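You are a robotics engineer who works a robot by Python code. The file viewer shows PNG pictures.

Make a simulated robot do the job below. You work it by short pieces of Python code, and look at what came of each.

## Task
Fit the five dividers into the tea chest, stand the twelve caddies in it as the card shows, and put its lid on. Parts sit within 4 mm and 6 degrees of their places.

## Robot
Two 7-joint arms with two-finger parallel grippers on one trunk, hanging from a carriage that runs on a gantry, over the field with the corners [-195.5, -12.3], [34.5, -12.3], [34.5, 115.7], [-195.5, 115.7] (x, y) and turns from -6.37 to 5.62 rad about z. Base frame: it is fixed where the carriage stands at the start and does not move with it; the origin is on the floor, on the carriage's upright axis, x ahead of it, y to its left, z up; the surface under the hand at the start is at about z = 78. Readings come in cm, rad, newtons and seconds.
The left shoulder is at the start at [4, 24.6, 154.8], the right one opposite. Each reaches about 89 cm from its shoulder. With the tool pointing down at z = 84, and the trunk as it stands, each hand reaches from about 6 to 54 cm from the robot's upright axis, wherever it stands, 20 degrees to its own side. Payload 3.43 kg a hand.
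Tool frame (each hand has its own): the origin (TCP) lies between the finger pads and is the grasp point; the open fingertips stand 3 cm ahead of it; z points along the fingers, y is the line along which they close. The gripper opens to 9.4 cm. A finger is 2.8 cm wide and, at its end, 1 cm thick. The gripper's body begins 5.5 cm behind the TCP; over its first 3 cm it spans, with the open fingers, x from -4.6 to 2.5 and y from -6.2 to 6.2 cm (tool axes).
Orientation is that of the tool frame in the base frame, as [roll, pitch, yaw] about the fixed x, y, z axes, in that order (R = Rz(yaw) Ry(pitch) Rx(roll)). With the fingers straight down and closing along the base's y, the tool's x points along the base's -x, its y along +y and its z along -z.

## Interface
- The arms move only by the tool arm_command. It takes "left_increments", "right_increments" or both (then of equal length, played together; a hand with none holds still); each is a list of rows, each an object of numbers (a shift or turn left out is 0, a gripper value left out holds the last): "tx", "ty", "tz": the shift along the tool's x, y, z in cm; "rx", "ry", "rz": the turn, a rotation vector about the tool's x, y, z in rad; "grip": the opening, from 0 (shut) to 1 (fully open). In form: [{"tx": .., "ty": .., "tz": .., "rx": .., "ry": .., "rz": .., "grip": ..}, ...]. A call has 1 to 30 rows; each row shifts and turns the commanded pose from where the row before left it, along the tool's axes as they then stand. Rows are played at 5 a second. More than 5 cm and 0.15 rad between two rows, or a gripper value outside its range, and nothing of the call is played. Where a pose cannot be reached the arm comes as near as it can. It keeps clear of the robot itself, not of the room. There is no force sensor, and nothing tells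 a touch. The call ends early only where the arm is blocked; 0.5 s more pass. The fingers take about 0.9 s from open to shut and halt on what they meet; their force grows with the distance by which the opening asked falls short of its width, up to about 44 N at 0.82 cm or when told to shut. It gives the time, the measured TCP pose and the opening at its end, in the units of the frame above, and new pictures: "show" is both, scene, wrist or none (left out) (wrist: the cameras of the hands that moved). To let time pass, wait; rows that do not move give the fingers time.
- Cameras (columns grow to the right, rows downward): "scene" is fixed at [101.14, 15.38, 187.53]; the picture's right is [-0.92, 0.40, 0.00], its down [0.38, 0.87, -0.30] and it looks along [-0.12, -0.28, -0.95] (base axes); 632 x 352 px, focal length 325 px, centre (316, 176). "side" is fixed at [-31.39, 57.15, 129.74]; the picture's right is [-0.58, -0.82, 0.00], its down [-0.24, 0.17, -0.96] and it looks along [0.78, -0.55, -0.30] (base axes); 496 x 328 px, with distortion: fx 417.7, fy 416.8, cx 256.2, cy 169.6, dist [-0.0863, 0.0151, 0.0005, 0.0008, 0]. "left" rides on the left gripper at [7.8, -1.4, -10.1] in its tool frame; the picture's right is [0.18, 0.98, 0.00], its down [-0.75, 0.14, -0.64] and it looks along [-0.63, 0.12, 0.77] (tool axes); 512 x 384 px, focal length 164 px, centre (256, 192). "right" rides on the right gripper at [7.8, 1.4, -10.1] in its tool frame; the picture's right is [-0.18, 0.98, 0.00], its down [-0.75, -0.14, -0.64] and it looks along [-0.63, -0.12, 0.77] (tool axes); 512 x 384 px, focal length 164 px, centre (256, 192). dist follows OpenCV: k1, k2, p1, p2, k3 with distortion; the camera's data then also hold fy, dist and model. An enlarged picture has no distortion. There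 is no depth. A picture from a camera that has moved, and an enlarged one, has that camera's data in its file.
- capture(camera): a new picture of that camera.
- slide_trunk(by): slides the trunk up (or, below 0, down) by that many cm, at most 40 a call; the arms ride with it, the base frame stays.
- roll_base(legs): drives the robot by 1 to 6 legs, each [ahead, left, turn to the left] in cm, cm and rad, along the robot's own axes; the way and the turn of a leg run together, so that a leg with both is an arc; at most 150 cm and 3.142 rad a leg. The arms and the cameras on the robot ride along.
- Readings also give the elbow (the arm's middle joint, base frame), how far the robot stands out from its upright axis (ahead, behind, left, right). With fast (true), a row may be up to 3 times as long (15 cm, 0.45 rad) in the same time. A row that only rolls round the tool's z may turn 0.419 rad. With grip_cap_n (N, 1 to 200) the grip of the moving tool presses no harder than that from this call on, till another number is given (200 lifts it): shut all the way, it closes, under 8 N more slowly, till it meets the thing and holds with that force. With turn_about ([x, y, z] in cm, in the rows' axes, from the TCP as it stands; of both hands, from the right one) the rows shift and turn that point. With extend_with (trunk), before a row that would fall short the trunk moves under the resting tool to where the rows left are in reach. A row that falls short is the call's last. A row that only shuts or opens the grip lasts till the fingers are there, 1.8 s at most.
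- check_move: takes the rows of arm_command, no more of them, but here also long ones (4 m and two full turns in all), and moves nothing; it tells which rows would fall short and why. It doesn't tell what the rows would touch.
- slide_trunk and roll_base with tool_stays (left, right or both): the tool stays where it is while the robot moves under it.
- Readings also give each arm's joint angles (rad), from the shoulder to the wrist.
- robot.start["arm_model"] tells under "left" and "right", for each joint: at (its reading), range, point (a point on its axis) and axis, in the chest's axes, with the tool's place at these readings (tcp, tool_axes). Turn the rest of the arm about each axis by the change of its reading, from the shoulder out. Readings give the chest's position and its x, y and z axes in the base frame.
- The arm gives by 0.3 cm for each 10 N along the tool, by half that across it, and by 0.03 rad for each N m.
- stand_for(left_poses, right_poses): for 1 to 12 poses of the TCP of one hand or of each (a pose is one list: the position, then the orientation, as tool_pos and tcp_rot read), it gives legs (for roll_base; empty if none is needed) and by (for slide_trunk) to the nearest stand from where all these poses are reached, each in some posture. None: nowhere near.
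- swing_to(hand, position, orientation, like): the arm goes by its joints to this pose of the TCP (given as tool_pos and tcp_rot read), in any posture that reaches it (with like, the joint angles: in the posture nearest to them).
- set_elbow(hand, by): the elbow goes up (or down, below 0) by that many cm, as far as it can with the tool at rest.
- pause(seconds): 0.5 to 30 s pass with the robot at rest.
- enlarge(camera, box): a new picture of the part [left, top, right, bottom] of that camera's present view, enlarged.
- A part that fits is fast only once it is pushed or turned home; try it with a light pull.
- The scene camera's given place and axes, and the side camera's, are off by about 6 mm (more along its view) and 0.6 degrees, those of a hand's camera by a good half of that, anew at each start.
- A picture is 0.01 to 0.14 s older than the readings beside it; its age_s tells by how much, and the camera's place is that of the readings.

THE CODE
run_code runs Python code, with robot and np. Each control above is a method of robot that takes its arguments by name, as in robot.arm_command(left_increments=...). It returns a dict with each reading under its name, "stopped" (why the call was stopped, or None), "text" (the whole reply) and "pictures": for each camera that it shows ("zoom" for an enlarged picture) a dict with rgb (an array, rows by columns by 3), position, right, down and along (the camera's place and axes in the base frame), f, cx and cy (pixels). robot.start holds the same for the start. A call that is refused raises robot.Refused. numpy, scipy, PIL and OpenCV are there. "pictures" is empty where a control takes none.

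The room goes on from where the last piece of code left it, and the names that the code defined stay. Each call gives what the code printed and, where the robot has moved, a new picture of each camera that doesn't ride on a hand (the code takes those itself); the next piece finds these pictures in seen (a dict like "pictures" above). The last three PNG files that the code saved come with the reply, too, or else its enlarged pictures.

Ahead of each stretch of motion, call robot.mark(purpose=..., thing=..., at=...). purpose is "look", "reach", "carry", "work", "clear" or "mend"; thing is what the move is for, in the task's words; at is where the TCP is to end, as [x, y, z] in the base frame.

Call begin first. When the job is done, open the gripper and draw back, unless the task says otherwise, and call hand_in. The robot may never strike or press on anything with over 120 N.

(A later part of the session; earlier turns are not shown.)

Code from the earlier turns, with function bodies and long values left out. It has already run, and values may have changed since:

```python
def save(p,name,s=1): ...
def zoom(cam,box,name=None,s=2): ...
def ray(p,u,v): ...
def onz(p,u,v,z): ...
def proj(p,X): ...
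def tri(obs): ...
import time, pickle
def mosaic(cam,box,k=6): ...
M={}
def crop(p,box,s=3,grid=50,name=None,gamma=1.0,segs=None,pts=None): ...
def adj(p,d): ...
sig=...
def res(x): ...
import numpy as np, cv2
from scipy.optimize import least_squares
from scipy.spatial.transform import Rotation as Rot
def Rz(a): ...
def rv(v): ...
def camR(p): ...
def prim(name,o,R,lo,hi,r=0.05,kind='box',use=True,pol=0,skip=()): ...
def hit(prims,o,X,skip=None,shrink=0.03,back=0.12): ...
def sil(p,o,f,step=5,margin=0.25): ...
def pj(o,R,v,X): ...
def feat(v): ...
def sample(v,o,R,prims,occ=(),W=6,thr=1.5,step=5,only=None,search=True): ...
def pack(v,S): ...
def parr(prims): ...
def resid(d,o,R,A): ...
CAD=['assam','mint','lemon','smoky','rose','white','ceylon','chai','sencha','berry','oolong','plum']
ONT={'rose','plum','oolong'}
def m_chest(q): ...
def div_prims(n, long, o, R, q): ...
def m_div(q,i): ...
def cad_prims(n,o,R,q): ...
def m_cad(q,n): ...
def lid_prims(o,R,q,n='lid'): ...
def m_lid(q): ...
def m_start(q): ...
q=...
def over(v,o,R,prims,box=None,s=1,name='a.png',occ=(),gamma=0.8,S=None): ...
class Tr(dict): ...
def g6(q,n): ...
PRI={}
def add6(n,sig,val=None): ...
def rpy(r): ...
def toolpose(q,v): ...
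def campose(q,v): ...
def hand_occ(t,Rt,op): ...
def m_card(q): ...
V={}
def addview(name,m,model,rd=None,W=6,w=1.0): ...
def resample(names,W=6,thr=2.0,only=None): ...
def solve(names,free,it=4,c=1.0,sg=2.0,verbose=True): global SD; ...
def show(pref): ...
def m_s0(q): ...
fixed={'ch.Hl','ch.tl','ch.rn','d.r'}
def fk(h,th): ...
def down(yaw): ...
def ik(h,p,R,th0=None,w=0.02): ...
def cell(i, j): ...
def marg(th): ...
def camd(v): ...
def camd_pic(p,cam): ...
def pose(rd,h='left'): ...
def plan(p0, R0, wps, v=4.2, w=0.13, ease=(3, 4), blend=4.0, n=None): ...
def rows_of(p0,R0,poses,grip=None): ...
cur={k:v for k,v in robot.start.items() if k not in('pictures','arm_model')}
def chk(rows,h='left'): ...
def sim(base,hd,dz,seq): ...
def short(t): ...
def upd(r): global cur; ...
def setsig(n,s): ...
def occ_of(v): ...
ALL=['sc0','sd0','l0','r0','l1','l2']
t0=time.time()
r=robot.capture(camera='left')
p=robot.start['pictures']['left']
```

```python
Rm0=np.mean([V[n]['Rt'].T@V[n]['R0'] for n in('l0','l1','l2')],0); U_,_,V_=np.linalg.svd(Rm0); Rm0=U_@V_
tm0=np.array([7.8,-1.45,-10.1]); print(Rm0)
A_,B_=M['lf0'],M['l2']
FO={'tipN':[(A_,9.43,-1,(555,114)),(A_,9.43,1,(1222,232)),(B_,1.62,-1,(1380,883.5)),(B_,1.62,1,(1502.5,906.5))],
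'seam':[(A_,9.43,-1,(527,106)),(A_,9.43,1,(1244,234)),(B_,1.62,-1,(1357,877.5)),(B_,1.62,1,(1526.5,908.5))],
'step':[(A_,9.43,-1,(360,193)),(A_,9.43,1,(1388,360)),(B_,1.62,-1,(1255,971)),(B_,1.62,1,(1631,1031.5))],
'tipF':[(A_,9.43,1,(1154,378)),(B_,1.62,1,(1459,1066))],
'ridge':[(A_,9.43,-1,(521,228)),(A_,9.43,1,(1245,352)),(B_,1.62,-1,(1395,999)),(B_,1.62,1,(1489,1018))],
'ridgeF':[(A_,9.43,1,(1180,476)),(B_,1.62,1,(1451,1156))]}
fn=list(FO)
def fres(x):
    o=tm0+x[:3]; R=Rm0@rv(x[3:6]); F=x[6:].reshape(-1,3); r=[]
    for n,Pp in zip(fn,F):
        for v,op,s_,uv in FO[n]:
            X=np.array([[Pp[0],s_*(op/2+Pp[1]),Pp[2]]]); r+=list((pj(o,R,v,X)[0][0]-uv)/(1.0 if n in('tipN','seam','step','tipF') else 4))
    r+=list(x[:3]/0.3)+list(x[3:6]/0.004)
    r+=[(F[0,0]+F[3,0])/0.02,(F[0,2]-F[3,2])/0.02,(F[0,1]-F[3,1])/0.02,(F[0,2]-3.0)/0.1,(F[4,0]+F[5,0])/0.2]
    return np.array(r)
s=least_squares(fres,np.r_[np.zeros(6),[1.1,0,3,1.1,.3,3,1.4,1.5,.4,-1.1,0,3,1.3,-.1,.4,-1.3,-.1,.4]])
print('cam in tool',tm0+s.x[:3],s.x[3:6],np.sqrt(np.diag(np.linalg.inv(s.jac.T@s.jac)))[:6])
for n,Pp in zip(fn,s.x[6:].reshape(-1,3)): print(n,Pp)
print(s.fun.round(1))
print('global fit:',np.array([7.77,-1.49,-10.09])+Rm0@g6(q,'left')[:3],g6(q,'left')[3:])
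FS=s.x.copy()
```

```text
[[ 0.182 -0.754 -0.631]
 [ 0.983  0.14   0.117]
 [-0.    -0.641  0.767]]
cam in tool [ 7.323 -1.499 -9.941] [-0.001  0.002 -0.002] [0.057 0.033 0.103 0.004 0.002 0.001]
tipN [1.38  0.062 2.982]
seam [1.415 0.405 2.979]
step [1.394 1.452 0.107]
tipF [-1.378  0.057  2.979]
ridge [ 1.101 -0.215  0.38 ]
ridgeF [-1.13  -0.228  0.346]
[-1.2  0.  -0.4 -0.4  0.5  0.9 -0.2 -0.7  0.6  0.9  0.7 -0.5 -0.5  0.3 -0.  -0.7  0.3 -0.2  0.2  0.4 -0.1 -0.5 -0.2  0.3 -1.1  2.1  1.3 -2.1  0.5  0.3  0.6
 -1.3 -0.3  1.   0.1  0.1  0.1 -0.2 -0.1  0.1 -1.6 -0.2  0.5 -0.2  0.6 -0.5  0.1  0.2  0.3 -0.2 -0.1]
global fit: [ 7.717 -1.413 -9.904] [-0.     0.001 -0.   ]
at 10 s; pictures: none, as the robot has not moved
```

```python
def fix_tool(v):
    R2=v['R0']@Rm0.T; Rt=rpy(v['rd']['left_tcp_rot']); Rt=rv(0.5*Rot.from_matrix(R2@Rt.T).as_rotvec())@Rt
    v['Rt']=Rt; v['tcp']=0.5*(np.array(v['rd']['left_tool_pos'])+v['position']-Rt@tm0)
def campose(q,v):
    d=g6(q,v['cam'])
    if v['cam']=='left':
        t,Rt=toolpose(q,v); return t+Rt@(tm0+d[:3]),Rt@Rm0@rv(d[3:])
    R=v['R0']; o=v['position']+R@d[:3]; R=R@rv(d[3:])
    if v['cam']=='right':
        e=g6(q,'v'+v['name']); E=rv(e[3:]); o=v['tcp']+e[:3]+E@(o-v['tcp']); R=E@R
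    return o,R
def set_cam(v,o,R):
    d=g6(q,'left'); Rt=R@(Rm0@rv(d[3:])).T; t=o-Rt@(tm0+d[:3]); e=np.r_[t-v['tcp'],Rot.from_matrix(Rt@v['Rt'].T).as_rotvec()]
    for i in range(6): q['v%s.%d'%(v['name'],i)]=float(e[i])
old={}
for n in('l0','l1','l2'):
    v=V[n]; d=g6(q,'left'); R=v['R0']; o=v['position']+R@d[:3]; R=R@rv(d[3:]); e=g6(q,'v'+n); E=rv(e[3:]); old[n]=(v['tcp']+e[:3]+E@(o-v['tcp']),E@R)
for i in range(6): q['left.%d'%i]=float(FS[i]); PRI['left.%d'%i]=(0,[3,3,3,.1,.1,.1][i])
for n in old: fix_tool(V[n]); set_cam(V[n],*old[n])
Cf=np.linalg.inv(s.jac.T@s.jac)[:6,:6]+np.diag([.12**2,.01**2,0,0,0,0]); XP=[(['left.%d'%i for i in range(6)],FS[:6].copy(),np.linalg.inv(Cf))]
import inspect
def solve(names,free,it=4,c=1.0,sg=2.0,verbose=True):
    free=[k for k in q if free(k)] if callable(free) else list(free); ix={k:i for i,k in enumerate(free)}; n=len(free)
    for _ in range(it):
        H=np.zeros((n,n));g=np.zeros(n); cache={}; st={}
        for nm in names:
            v=V[nm]; d=v['d']
            if d is None: continue
            mod=v['model']
            if mod not in cache:
                t=Tr(q); A=parr(mod(t)); per={}
                for k in t.used:
                    if k in ix:
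                        q2=dict(q);q2[k]+=1e-5; per[k]=parr(mod(q2))
                cache[mod]=(A,per)
            A,per=cache[mod]; t=Tr(q); o,R=campose(t,v); r=resid(d,o,R,A)
            ks=sorted((set(per)|t.used)&set(ix)); J=np.zeros((len(r),len(ks)))
            for j,k in enumerate(ks):
                if k in t.used: q2=dict(q);q2[k]+=1e-5; o2,R2=campose(q2,v)
                else: o2,R2=o,R
                J[:,j]=(resid(d,o2,R2,per.get(k,A))-r)/1e-5
            w=v['w']/(1+(r/c)**2)**2/sg**2; I=[ix[k] for k in ks]
            H[np.ix_(I,I)]+=J.T@(J*w[:,None]); g[I]+=J.T@(w*r); st[nm]=(len(r),round(float(np.median(np.abs(r))),2)); v['r']=r
        for k in free:
            if k in PRI: m_,s_=PRI[k]
            else: m_,s_=q[k],(0.1 if k.endswith(('.a','.l','.t')) else 0.5)
            H[ix[k],ix[k]]+=1/s_**2; g[ix[k]]+=(q[k]-m_)/s_**2
        for ks,m_,Wi in XP:
            if all(k in ix for k in ks):
                I=[ix[k] for k in ks]; H[np.ix_(I,I)]+=Wi; g[I]+=Wi@(np.array([q[k] for k in ks])-m_)
        dx=-np.linalg.solve(H,g)
        for k in free: q[k]=float(q[k]+dx[ix[k]])
    if verbose: print(st)
    global SD; SD=dict(zip(free,np.sqrt(np.diag(np.linalg.inv(H)))))
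_addview=addview
def addview(name,m,model,rd=None,w=1.0):
    _addview(name,m,model,rd,w=w)
    if m['cam']=='left': fix_tool(m)
for n in('l1','l2'): setsig(n,[.05,.05,.05,.001,.001,.001])
solve(ALL,lambda k:k not in fixed,it=4,c=1.0)
for p in['zt','tt','ch.','d','c.','scene','side','left','right','vl0','vr0','vl1','vl2']: show(p)
t,Rt=toolpose(q,V['l2']); print(t,Rot.from_matrix(Rt@down(np.pi).T).as_rotvec())
```

```text
{'sc0': (3244, 0.18), 'sd0': (2525, 0.2), 'l0': (972, 0.13), 'r0': (1129, 0.11), 'l1': (2929, 0.1), 'l2': (2837, 0.11)}
zt=78.028(0.126)
tt=0.412(0.018)
ch.x=45.316(0.132)  ch.y=-14.915(0.072)  ch.a=0.089(0.001)  ch.Ao=12.527(0.031)  ch.Bo=9.774(0.026)  ch.Ho=3.265(0.026)  ch.Aw=11.023(0.028)  ch.Bw=8.277(0.022)  ch.Hl=5.000(0.000)  ch.tn=0.281(0.009)  ch.Hn=4.773(0.021)  ch.Hf=0.910(0.018)  ch.p=5.493(0.014)  ch.w=0.616(0.009)  ch.tl=0.600(0.000)  ch.rn=0.050(0.000)
d.t=0.544(0.010)  d.h=4.212(0.019)  d.wn=0.579(0.016)  d.Ll=21.980(0.057)  d.Ls=16.493(0.043)  d.r=0.080(0.000)  d0.x=99.476(0.087)  d0.y=-26.773(0.043)  d0.a=0.003(0.001)  d0.l=0.004(0.006)  d1.x=99.465(0.087)  d1.y=-24.054(0.050)  d1.a=0.003(0.001)  d1.l=0.008(0.009)  d2.x=99.464(0.087)  d2.y=-21.373(0.046)  d2.a=0.003(0.002)  d2.l=0.004(0.006)  d3.x=99.458(0.086)  d3.y=-18.679(0.047)  d3.a=0.002(0.001)  d3.l=0.003(0.006)  d4.x=99.454(0.086)  d4.y=-15.986(0.051)  d4.a=0.002(0.001)  d4.l=0.002(0.006)
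c.a=2.400(0.007)  c.rc=1.592(0.006)  c.hb=4.688(0.019)  c.hc=6.753(0.029)  c.r=0.236(0.018)  c.r2=0.198(0.041)
scene.0=-0.381(0.112)  scene.1=-0.417(0.119)  scene.2=-0.088(0.226)  scene.3=0.004(0.001)  scene.4=0.002(0.001)  scene.5=-0.000(0.001)
side.0=0.133(0.181)  side.1=0.113(0.132)  side.2=-0.037(0.358)  side.3=0.003(0.000)  side.4=-0.004(0.001)  side.5=0.002(0.001)
left.0=-0.434(0.084)  left.1=-0.048(0.017)  left.2=0.181(0.092)  left.3=-0.001(0.001)  left.4=0.002(0.001)  left.5=-0.002(0.001)
right.0=-0.028(0.213)  right.1=0.134(0.190)  right.2=-0.222(0.192)  right.3=-0.003(0.001)  right.4=-0.000(0.003)  right.5=0.000(0.003)
vl0.0=-0.054(0.116)  vl0.1=-0.119(0.109)  vl0.2=0.006(0.051)  vl0.3=-0.000(0.001)  vl0.4=0.001(0.001)  vl0.5=0.002(0.001)
vr0.0=0.106(0.253)  vr0.1=-0.092(0.220)  vr0.2=0.016(0.078)  vr0.3=-0.000(0.001)  vr0.4=-0.000(0.001)  vr0.5=-0.000(0.004)
vl1.0=-0.018(0.035)  vl1.1=-0.017(0.034)  vl1.2=-0.026(0.037)  vl1.3=-0.000(0.001)  vl1.4=-0.000(0.001)  vl1.5=-0.000(0.001)
vl2.0=0.011(0.035)  vl2.1=0.024(0.034)  vl2.2=0.017(0.039)  vl2.3=0.000(0.001)  vl2.4=-0.000(0.001)  vl2.5=-0.000(0.001)
[ 96.713 -26.882  95.15 ] [-0.  0.  0.]
at 10 s; pictures: none, as the robot has not moved
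```

```python
est=[t.copy(),Rt.copy()]
def move(wps,grip=None,check=True,extra=(),**kw):
    cap=kw.pop('cap',None)
    PS=plan(est[0],est[1],wps,**kw); rows=rows_of(est[0],est[1],PS,grip)+list(extra)
    assert len(rows)<=30,len(rows)
    if check:
        tx=robot.check_move(left_increments=rows)['text']
        if 'every row' not in tx: raise RuntimeError(tx)
    a=dict(left_increments=rows)
    if cap: a['grip_cap_n']=cap
    r=upd(robot.arm_command(**a)); est[0],est[1]=PS[-1][0].copy(),PS[-1][1].copy()
    p,R=pose(cur); print('rows',len(rows),'t',r['t'],'stopped',r['stopped'],'read-target',p-est[0],Rot.from_matrix(R@est[1].T).as_rotvec(),'open',r['left_opening'],'j',r['left_joint angles'],'chest z',r['chest position'][2])
    if r['stopped'] or 'short' in r['text']: print(r['text']); raise RuntimeError('stopped')
    return r
def div_grasp(i,off):
    n='d%d'%i; a=q[n+'.a']; z=q['zt']+q['tt']+q['d.h']+1.0
    return np.array([q[n+'.x']-off*np.cos(a),q[n+'.y']-off*np.sin(a),z]),down(np.pi+a)
g,Rg=div_grasp(0,2.3); print(g)
robot.mark(purpose='reach',thing='first long divider',at=[float(x) for x in g])
move([(g+[0,0,5],Rg),(g,Rg)],v=3.0,ease=(2,4))
M['l3']=mosaic('left',[130,0,400,230]); addview('l3',M['l3'],m_s0,cur)
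def locate(n,Ws=((10,6),(6,3),(3,1.2)),free=None):
    v=V[n]; set_cam(v,est[0]+est[1]@(tm0+g6(q,'left')[:3]),est[1]@Rm0@rv(g6(q,'left')[3:]))
    for W,c in Ws:
        resample([n],W); solve([n],lambda k:k.startswith('v'+n+'.') or (free is not None and free(k)),it=3,c=c,verbose=(W==Ws[-1][0]))
    t,Rt=toolpose(q,v); print('vision-target',t-est[0],Rot.from_matrix(Rt@est[1].T).as_rotvec(),' vision-reading',g6(q,'v'+n)); return t,Rt
t,Rt=locate('l3')
over(V['l3'],*campose(q,V['l3']),m_s0(q),name='a.png',occ=occ_of(V['l3']),s=1);
```

```text
[ 97.176 -26.779  83.652]
rows 7 t 11.8 stopped None read-target [-0.026 -0.151 -0.042] [ 0.001  0.    -0.002] open 1.62 j [0.489, 0.244, 0.527, 0.873, 0.316, -1.405, 0.51] chest z 138.84
{'l3': (927, 0.09)}
vision-target [ 0.027 -0.029 -0.039] [-0.001  0.001 -0.002]  vision-reading [-0.006  0.074 -0.023 -0.001 -0.    -0.   ]
at 12 s; pictures: scene, side, a.png
```

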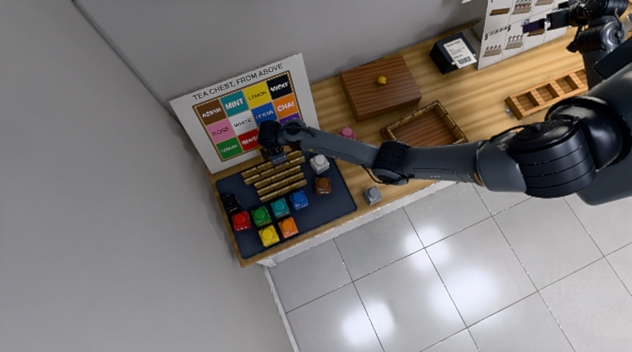

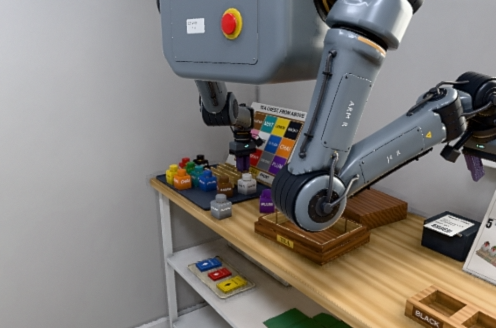

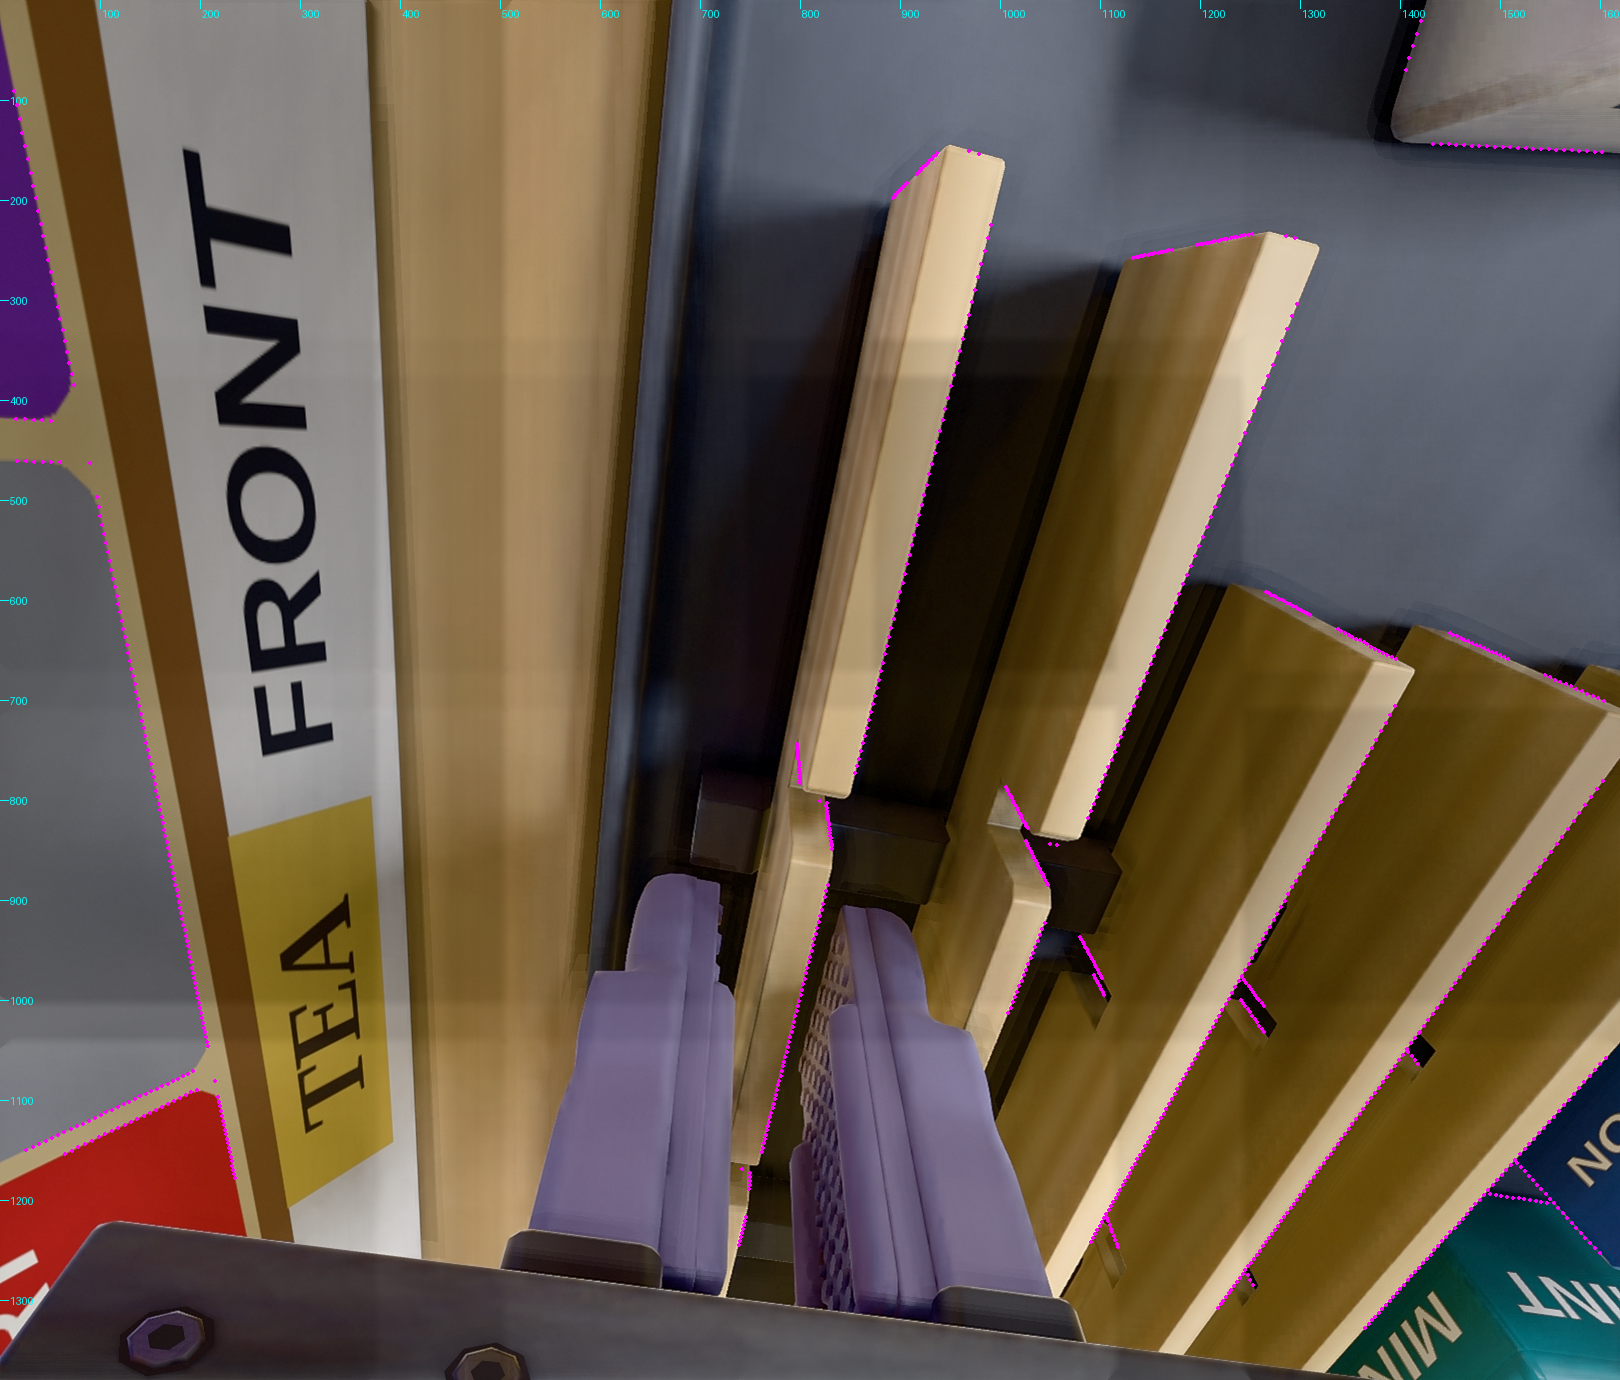

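```python
est=[t.copy(),Rt.copy()]
def grip(g,cap=None):
    a=dict(left_increments=[{'grip':float(g)}])
    if cap: a['grip_cap_n']=cap
    r=upd(robot.arm_command(**a)); print('t',r['t'],'open',r['left_opening'],r['stopped']); return r
grip(0)
M['l4']=mosaic('left',[130,0,400,230]); addview('l4',M['l4'],m_s0,cur)
V['l4']['only']=lambda n: not n.startswith('d0')
t,Rt=locate('l4',((6,3),(3,1.2)))
over(V['l4'],*campose(q,V['l4']),m_s0(q),name='a.png',occ=occ_of(V['l4']),s=1)
crop(M['l3'],[840,100,1620,760],2,name='b.png',gamma=0.55);
```

```text
t 12.5 open 0.42 None
{'l4': (770, 0.08)}
vision-target [-0.008  0.003  0.009] [-0. -0.  0.]  vision-reading [-0.009  0.072 -0.014 -0.001 -0.    -0.   ]
at 13 s; pictures: scene, side, a.png, b.png
```

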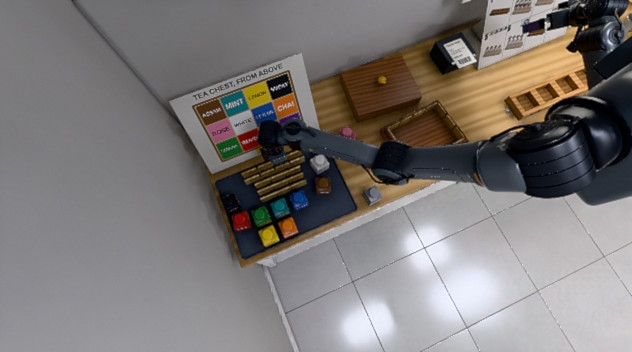

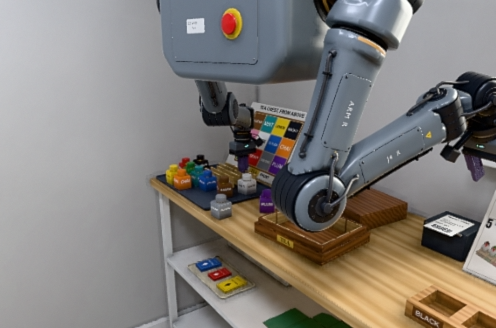

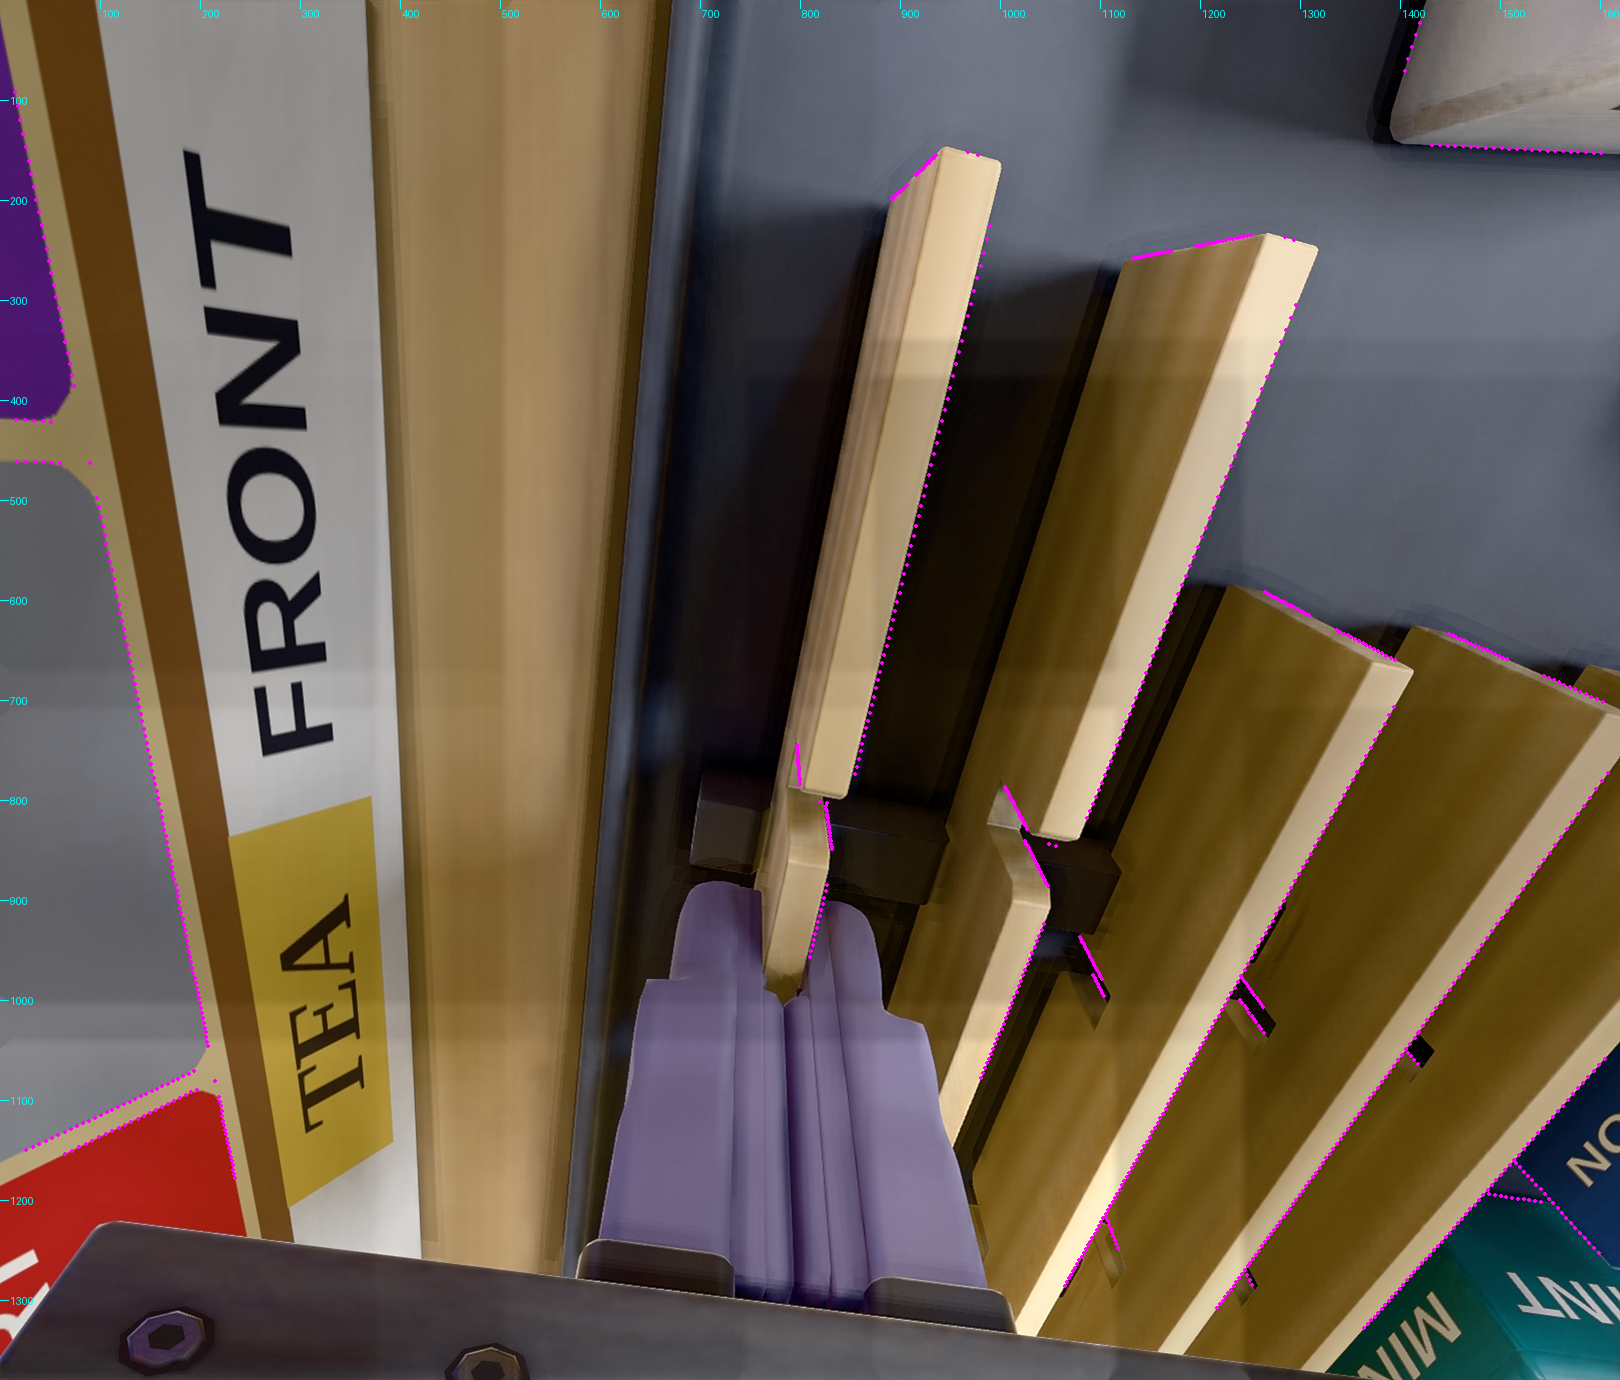

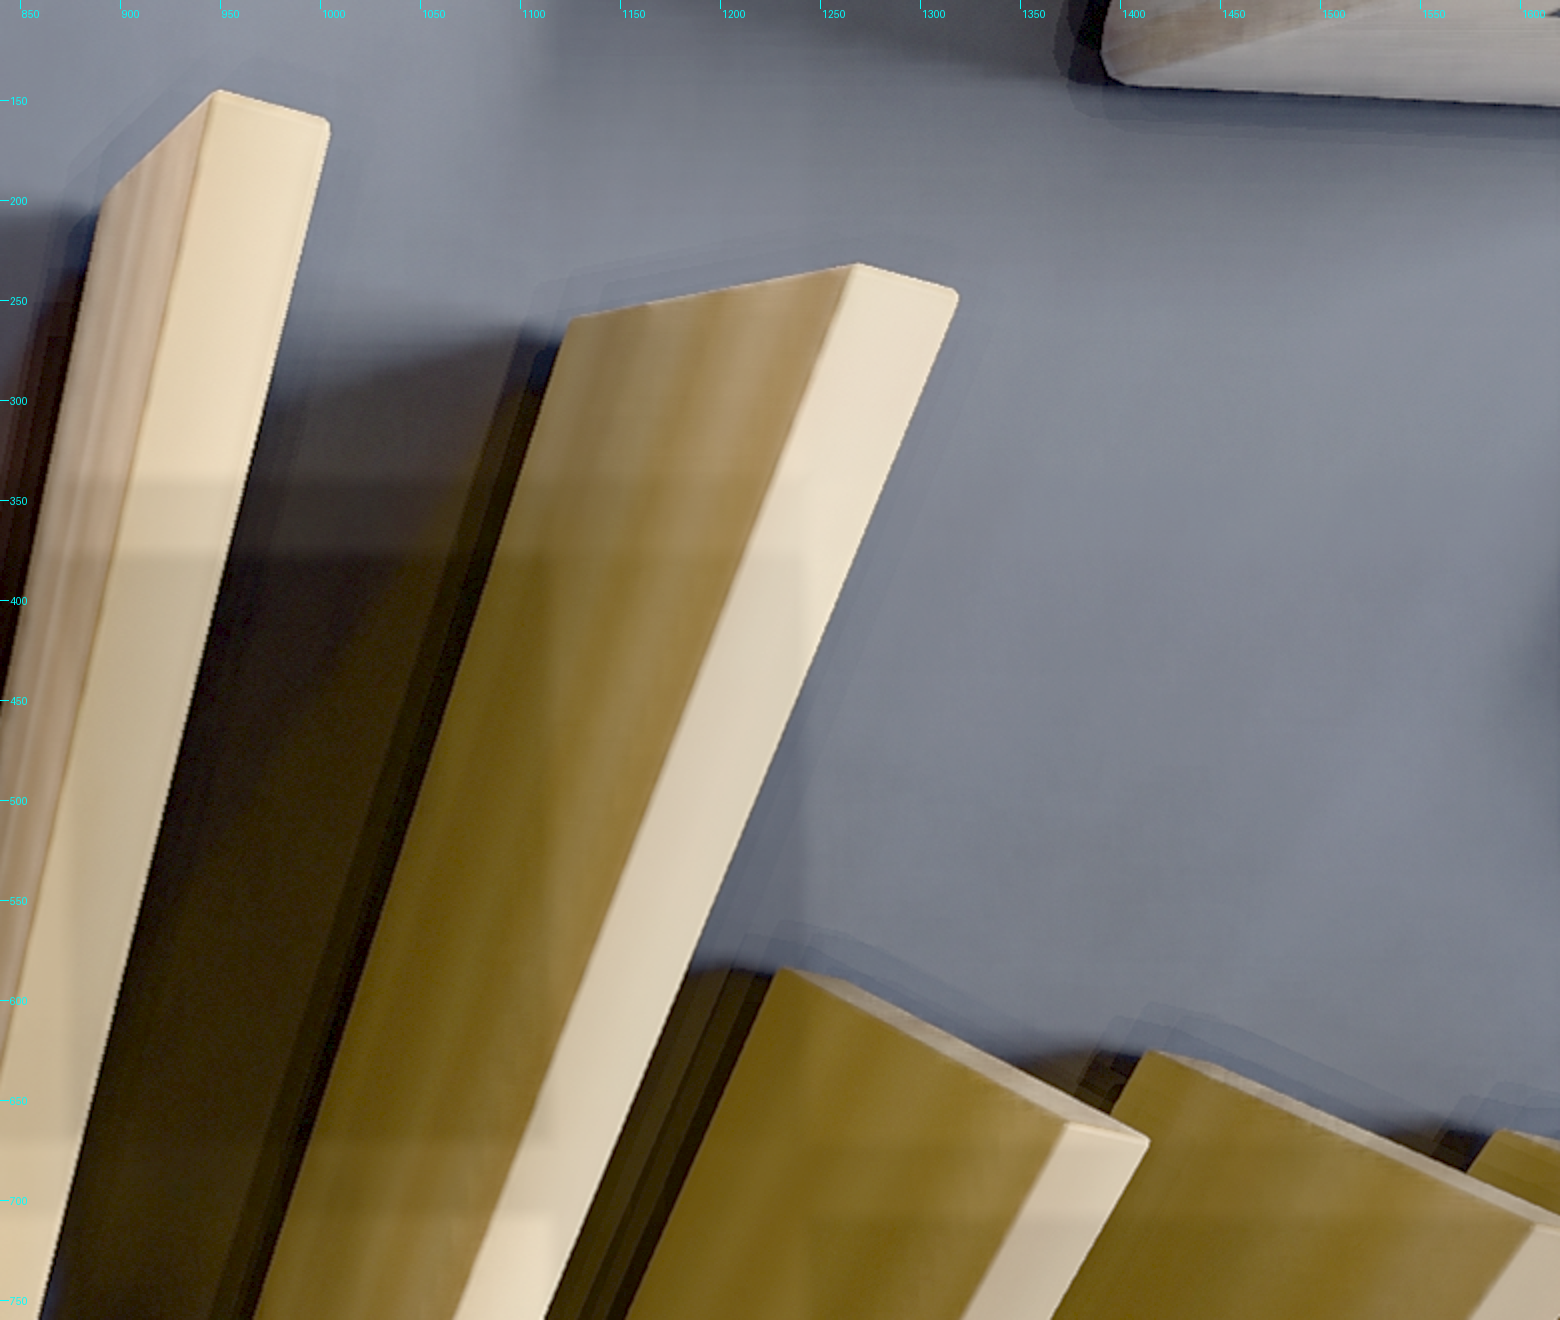

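```python
def div_prims(n,long,o,R,q):
    t,h,wn,p,r=q['d.t'],q['d.h'],q['d.wn'],q['ch.p'],q['d.r'];P=[];e=q['d.e']
    if long:
        L=q['d.Ll']/2; xs=[-L,-p-wn/2,-p+wn/2,-wn/2,wn/2,p-wn/2,p+wn/2,L]
        for k in range(4):
            P.append(prim(n+'.t%d'%k,o,R,[xs[2*k],-t/2,h/2],[xs[2*k+1],t/2,h],r=r,pol=1,skip=((2,-1),(2,1))))
            a=xs[2*k]+(e if k==0 else .3); b=xs[2*k+1]-(e if k==3 else .3)
            P.append(prim(n+'.top%d'%k,o,R,[a,-t/2+e,h-e-.001],[b,t/2-e,h-e+.001],r=0,pol=1,skip=tuple(([(0,-1)] if k>0 else [])+([(0,1)] if k<3 else []))))
        P.append(prim(n+'.b',o,R,[-L,-t/2,0],[L,t/2,h/2],r=r,pol=1,skip=((2,1),)))
    else:
        L=q['d.Ls']/2; xs=[-L,-p/2-wn/2,-p/2+wn/2,p/2-wn/2,p/2+wn/2,L]
        for k in range(3): P.append(prim(n+'.b%d'%k,o,R,[xs[2*k],-t/2,0],[xs[2*k+1],t/2,h/2],r=r,pol=1,skip=((2,1),)))
        P.append(prim(n+'.t',o,R,[-L,-t/2,h/2],[L,t/2,h],r=r,pol=1,skip=((2,-1),(2,1))))
        P.append(prim(n+'.top',o,R,[-L+e,-t/2+e,h-e-.001],[L-e,t/2-e,h-e+.001],r=0,pol=1))
    return P
q['d.e']=0.01; q['d.r']=0.03; fixed={'ch.Hl','ch.tl','ch.rn','d.e','d.r'}
ALL=['sc0','sd0','l0','r0','l1','l2','l3']
for W,c in[(4,1.5),(3,1.0)]:
    resample(ALL,W); solve(ALL,lambda k:k not in fixed and not k.startswith('vl4'),it=3,c=c)
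for p in['zt','tt','ch.','d','left','vl3']: show(p)
for s_ in V['l3']['S']:
    if s_['name'].startswith(('d0','d1')):
        m=V['l3']['d']['i']==s_['i']; key=[tuple(np.where(e==1,0,u).astype(int)) for u,e in zip(s_['U'],s_['E'])]; rr=V['l3']['r'][m]
        print(s_['name'],{tuple(int(x) for x in k):(sum(a==k for a in key),round(float(np.median([x for a,x in zip(key,rr) if a==k])),2)) for k in set(key)})
over(V['l3'],*campose(q,V['l3']),None,name='a.png',S=V['l3']['S'],box=[700,100,1500,1000],s=1.5);
```

```text
{'sc0': (3847, 0.3), 'sd0': (2776, 0.22), 'l0': (853, 0.14), 'r0': (1110, 0.12), 'l1': (3649, 0.17), 'l2': (3462, 0.14), 'l3': (1435, 0.22)}
{'sc0': (3811, 0.28), 'sd0': (2685, 0.2), 'l0': (841, 0.13), 'r0': (1107, 0.1), 'l1': (3643, 0.16), 'l2': (3474, 0.15), 'l3': (1590, 0.21)}
zt=78.098(0.109)
tt=0.426(0.018)
ch.x=45.392(0.115)  ch.y=-14.938(0.066)  ch.a=0.089(0.001)  ch.Ao=12.510(0.025)  ch.Bo=9.762(0.022)  ch.Ho=3.232(0.025)  ch.Aw=11.004(0.022)  ch.Bw=8.264(0.018)  ch.Hl=5.000(0.000)  ch.tn=0.278(0.009)  ch.Hn=4.744(0.020)  ch.Hf=0.882(0.018)  ch.p=5.483(0.012)  ch.w=0.614(0.009)  ch.tl=0.600(0.000)  ch.rn=0.050(0.000)
d.t=0.496(0.002)  d.h=4.142(0.014)  d.wn=0.593(0.008)  d.Ll=21.979(0.043)  d.Ls=16.498(0.033)  d.r=0.030(0.000)  d0.x=99.498(0.084)  d0.y=-26.784(0.031)  d0.a=0.002(0.001)  d0.l=0.000(0.001)  d1.x=99.494(0.084)  d1.y=-24.070(0.032)  d1.a=0.002(0.001)  d1.l=0.006(0.001)  d2.x=99.502(0.084)  d2.y=-21.370(0.033)  d2.a=0.002(0.001)  d2.l=0.008(0.002)  d3.x=99.494(0.084)  d3.y=-18.672(0.036)  d3.a=0.002(0.001)  d3.l=0.008(0.002)  d4.x=99.489(0.084)  d4.y=-15.970(0.039)  d4.a=0.002(0.001)  d4.l=0.009(0.002)  d.e=0.010(0.000)
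left.0=-0.462(0.083)  left.1=-0.052(0.016)  left.2=0.185(0.092)  left.3=-0.000(0.001)  left.4=0.003(0.001)  left.5=-0.002(0.001)
vl3.0=-0.003(0.029)  vl3.1=0.057(0.029)  vl3.2=-0.004(0.038)  vl3.3=-0.001(0.001)  vl3.4=0.000(0.001)  vl3.5=-0.000(0.001)
d0.t0 {(1, -1, 0): (11, 0.47), (-1, -1, 0): (18, 0.19)}
d0.top0 {(0, -1, -1): (54, 0.13), (-1, -1, 0): (1, -0.75), (-1, 0, 1): (1, 0.11), (0, 1, 1): (54, 0.02)}
d0.t1 {(-1, 1, 0): (18, -0.65)}
d0.top1 {(0, -1, -1): (37, -0.15), (0, 1, 1): (47, 0.11)}
d0.t2 {(-1, 1, 0): (6, -0.44)}
d0.top2 {(0, 1, 1): (4, 0.03)}
d0.b {(0, -1, -1): (103, -0.13), (-1, -1, 0): (17, 0.24)}
d1.t0 {(1, -1, 0): (4, -0.32), (-1, -1, 0): (17, -0.4)}
d1.top0 {(0, -1, -1): (54, -0.13), (-1, -1, 0): (1, -0.36), (-1, 0, 1): (1, 0.6), (0, 1, 1): (54, -0.24)}
d1.t1 {(-1, 1, 0): (18, -0.15)}
d1.top1 {(0, -1, -1): (10, -0.26), (0, 1, 1): (14, -0.18)}
d1.b {(0, -1, -1): (75, -1.13), (-1, -1, 0): (5, 0.45)}
at 13 s; pictures: a.png
```

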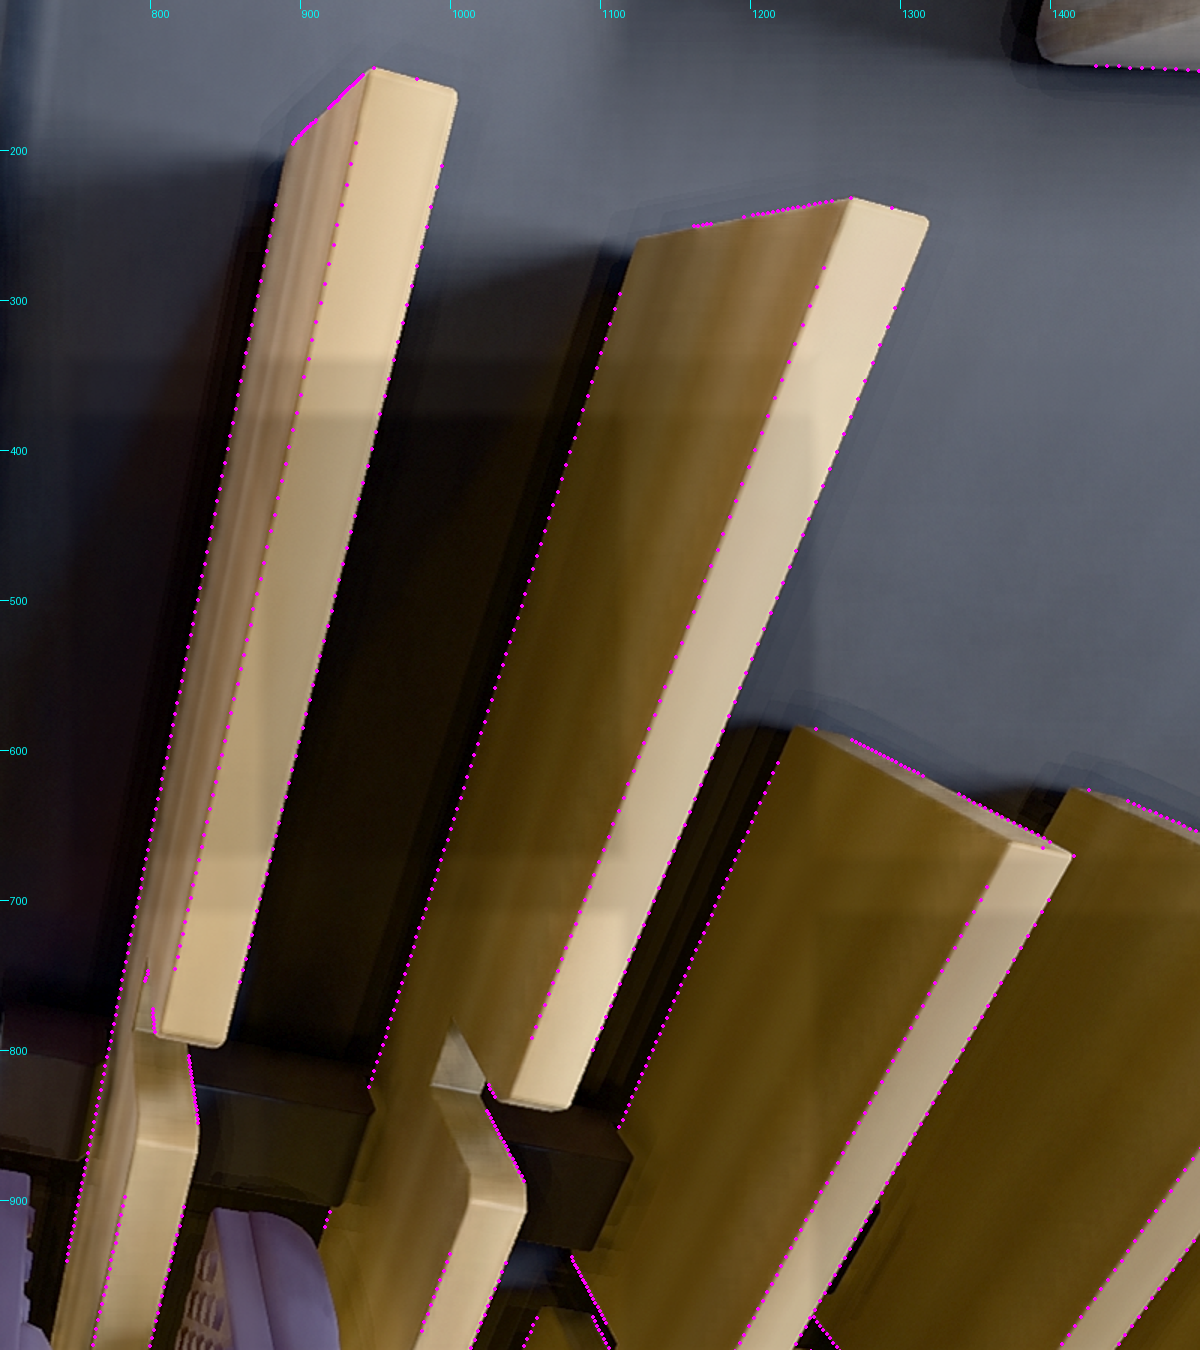

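```python
FL=np.diag([1.,-1,-1])
def heldpose(q,t,Rt,n):
    d=g6(q,'h'+n); return t+Rt@d[:3], Rt@rv(d[3:])@FL
def set_held(n,t,Rt,o,R,sig=(.05,.1,.03,.01,.002,.01)):
    d=np.r_[Rt.T@(o-t),Rot.from_matrix(Rt.T@R@FL).as_rotvec()]
    for i in range(6): q['h%s.%d'%(n,i)]=float(d[i]); PRI['h%s.%d'%(n,i)]=(float(d[i]),sig[i])
def chestpose(q): return np.array([q['ch.x'],q['ch.y'],q['zt']]),Rz(q['ch.a'])
def slot(q,i):
    o,R=chestpose(q); p=q['ch.p']
    if i<2: return o+R@np.array([0,(i-.5)*p,q['ch.Hf']]),R@Rz(np.pi)
    return o+R@np.array([(i-3)*p,0,q['ch.Hf']]),R@Rz(np.pi/2)
def cellpose(q,n):
    k=CAD.index(n); o,R=chestpose(q); p=q['ch.p']; return o+R@np.array([(1.5-k%4)*p,(k//4-1)*p,q['ch.Hf']]),R
def obj_prims(q,n,o,R):
    if n=='lid': return lid_prims(o,R,q)
    if n in CAD: return cad_prims(n,o,R,q)
    return div_prims(n,int(n[1])<2,o,R,q)
STATE={n:'start' for n in ['d0','d1','d2','d3','d4','lid']+CAD}
def mk_model(vname,parts='all'):
    st=dict(STATE)
    def model(q):
        P=[]
        if parts in('all','chest'): P+=m_chest(q)
        if parts in('all','tray'): P+=m_card(q)
        for n,s in st.items():
            if s=='start':
                near=n in ONT or n=='lid'
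                if parts=='all' or parts=='tray' or near: P+=m_lid(q) if n=='lid' else m_cad(q,n) if n in CAD else m_div(q,int(n[1]))
            elif s=='held':
                t,Rt=toolpose(q,V[vname]); P+=obj_prims(q,n,*heldpose(q,t,Rt,n))
            elif s=='in' and parts in('all','chest'):
                o,R=cellpose(q,n) if n in CAD else slot(q,int(n[1])); d=g6(q,'i'+n); P+=obj_prims(q,n,o+R@d[:3],R@rv(d[3:]))
        return P
    return model
t,Rt=locate('l4',((3,1.2),))
STATE['d0']='held'
set_held('d0',t,Rt,np.array([q['d0.x'],q['d0.y'],q['zt']+q['tt']]),Rz(q['d0.a']+np.pi)); print(g6(q,'hd0'))
V['l4']['model']=mk_model('l4','tray'); V['l4']['only']=None
for W,c in((6,3),(3,1.)):
    resample(['l4'],W); solve(['l4'],lambda k:k.startswith(('vl4.','hd0.')),it=3,c=c)
show('hd0'); t,Rt=toolpose(q,V['l4']); est=[t.copy(),Rt.copy()]
def tool_for(n,o,R):
    d=g6(q,'h'+n); Rt=R@FL@rv(d[3:]).T; return o-Rt@d[:3],Rt
o,R=slot(q,0); pg,Rg=tool_for('d0',o,R); print(pg,Rot.from_matrix(Rg).as_euler('xyz'))
hv=pg+[0,0,5.0-q['ch.Hf']+1.0]; print(hv)
wps=[(np.r_[t[:2],92.8],Rt),(np.array([50,-18.3,92.8]),Rg),(hv,Rg)]
PS=plan(est[0],est[1],wps,blend=[4,3.5]); print(len(PS)); print(np.array([p for p,_ in PS]).round(1))
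print(robot.check_move(left_increments=rows_of(est[0],est[1],PS))['text'])
```

```text
{'l4': (1291, 0.25)}
vision-target [-0.007 -0.012  0.028] [-0.  0.  0.]  vision-reading [-0.008  0.056  0.005 -0.001 -0.     0.   ]
[-2.306  0.039  5.115 -0.001 -0.001 -0.002]
{'l4': (1589, 0.24)}
{'l4': (1586, 0.21)}
hd0.0=-2.308(0.006)  hd0.1=0.022(0.006)  hd0.2=5.101(0.023)  hd0.3=-0.006(0.001)  hd0.4=-0.000(0.002)  hd0.5=-0.001(0.001)
[ 43.337 -17.864  84.081] [-3.136 -0.    -3.053]
[ 43.337 -17.864  89.199]
19
[[ 97.2 -26.8  84.3]
 [ 97.2 -26.8  86.4]
 [ 97.1 -26.8  89.7]
 [ 94.7 -26.4  92.6]
 [ 90.7 -25.6  92.8]
 [ 86.7 -24.9  92.8]
 [ 82.7 -24.2  92.8]
 [ 78.7 -23.5  92.8]
 [ 74.7 -22.8  92.8]
 [ 70.7 -22.   92.8]
 [ 66.7 -21.3  92.8]
 [ 62.7 -20.6  92.8]
 [ 58.7 -19.9  92.8]
 [ 54.7 -19.1  92.8]
 [ 50.7 -18.5  92.5]
 [ 47.4 -18.1  91.4]
 [ 45.1 -18.   90.2]
 [ 43.8 -17.9  89.4]
 [ 43.3 -17.9  89.2]]
every row is in reach
at 13 s; pictures: scene, side
```

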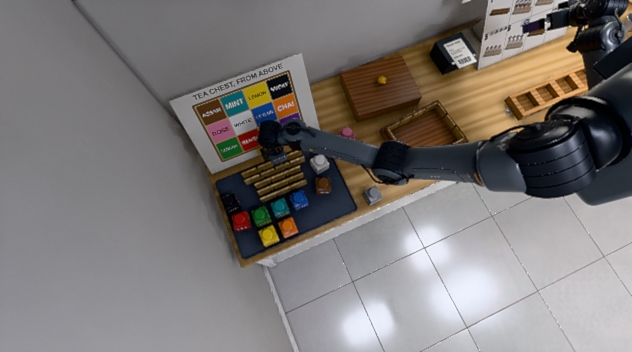

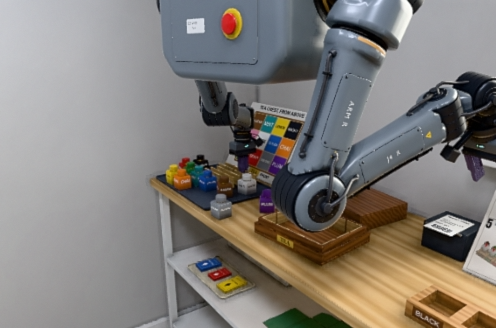

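```python
robot.mark(purpose='carry',thing='first long divider',at=[float(x) for x in hv])
move([(est[0]+[0,0,4.0],est[1])],v=2.5,ease=(2,1),check=False)
M['l5']=mosaic('left',[200,0,340,190]); addview('l5',M['l5'],mk_model('l5','tray'),cur)
t,Rt=locate('l5',((6,3),(3,1.)),free=lambda k:k.startswith('hd0.')); show('hd0')
over(V['l5'],*campose(q,V['l5']),V['l5']['model'](q),name='a.png',occ=occ_of(V['l5']),s=1);
```

```text
rows 4 t 13.7 stopped None read-target [-0.057 -0.12   0.079] [ 0.001 -0.001 -0.   ] open 0.41 j [0.452, 0.246, 0.487, 1.03, 0.354, -1.539, 0.501] chest z 138.84
{'l5': (1081, 0.13)}
vision-target [-0.048 -0.019 -0.013] [ 0.    -0.001 -0.001]  vision-reading [ 0.017  0.084 -0.033 -0.001  0.    -0.   ]
hd0.0=-2.308(0.006)  hd0.1=0.008(0.006)  hd0.2=5.102(0.022)  hd0.3=-0.002(0.001)  hd0.4=-0.000(0.002)  hd0.5=0.000(0.001)
at 14 s; pictures: scene, side, a.png
```

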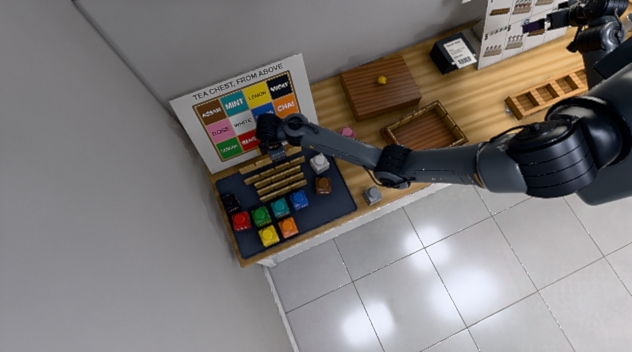

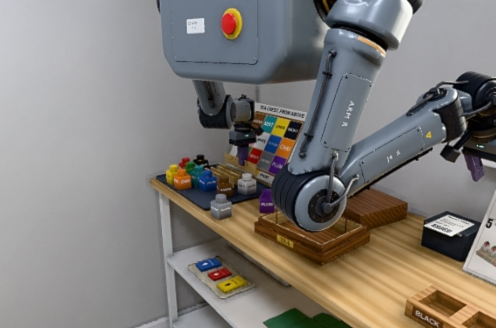

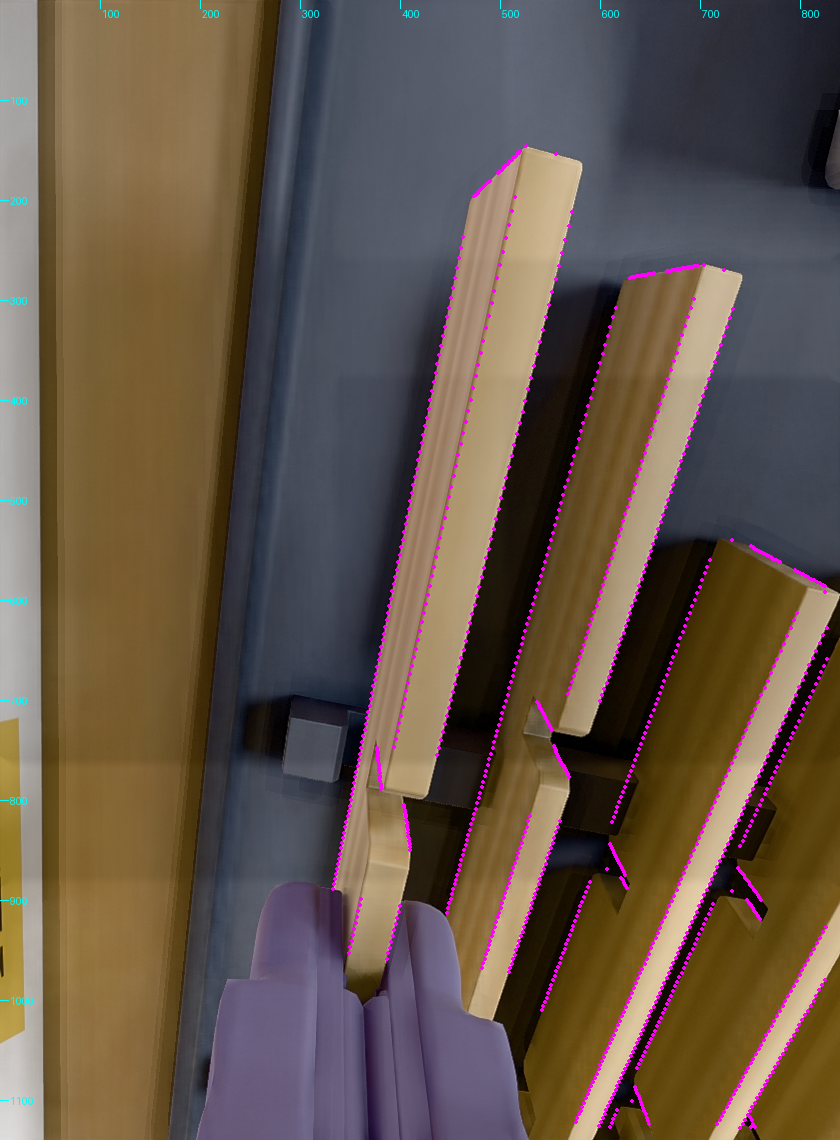

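```python
est=[t.copy(),Rt.copy()]
o,R=slot(q,0); pg,Rg=tool_for('d0',o,R); hv=pg+[0,0,5.0-q['ch.Hf']+1.0]
robot.mark(purpose='carry',thing='first long divider',at=[float(x) for x in hv])
move([(np.r_[t[:2]-[1,0],92.8],Rt),(np.array([50,-18.3,92.8]),Rg),(hv,Rg)],blend=[4,3.5],ease=(2,4))
M['l6']=mosaic('left',[0,0,512,240]); addview('l6',M['l6'],mk_model('l6','chest'),cur)
t,Rt=locate('l6',((14,10),(10,6),(6,3),(3,1.2)))
over(V['l6'],*campose(q,V['l6']),V['l6']['model'](q),name='a.png',occ=occ_of(V['l6']),s=0.65);
```

```text
rows 17 t 17.4 stopped None read-target [-0.148 -0.039  0.059] [ 0.     0.003 -0.002] open 0.41 j [0.012, 0.159, -0.876, 1.854, 0.606, -1.77, 1.77] chest z 138.84
{'l6': (1813, 0.28)}
vision-target [ 0.033 -0.106  0.027] [0.002 0.003 0.   ]  vision-reading [ 0.125 -0.12   0.011  0.001  0.001  0.001]
at 17 s; pictures: scene, side, a.png
```

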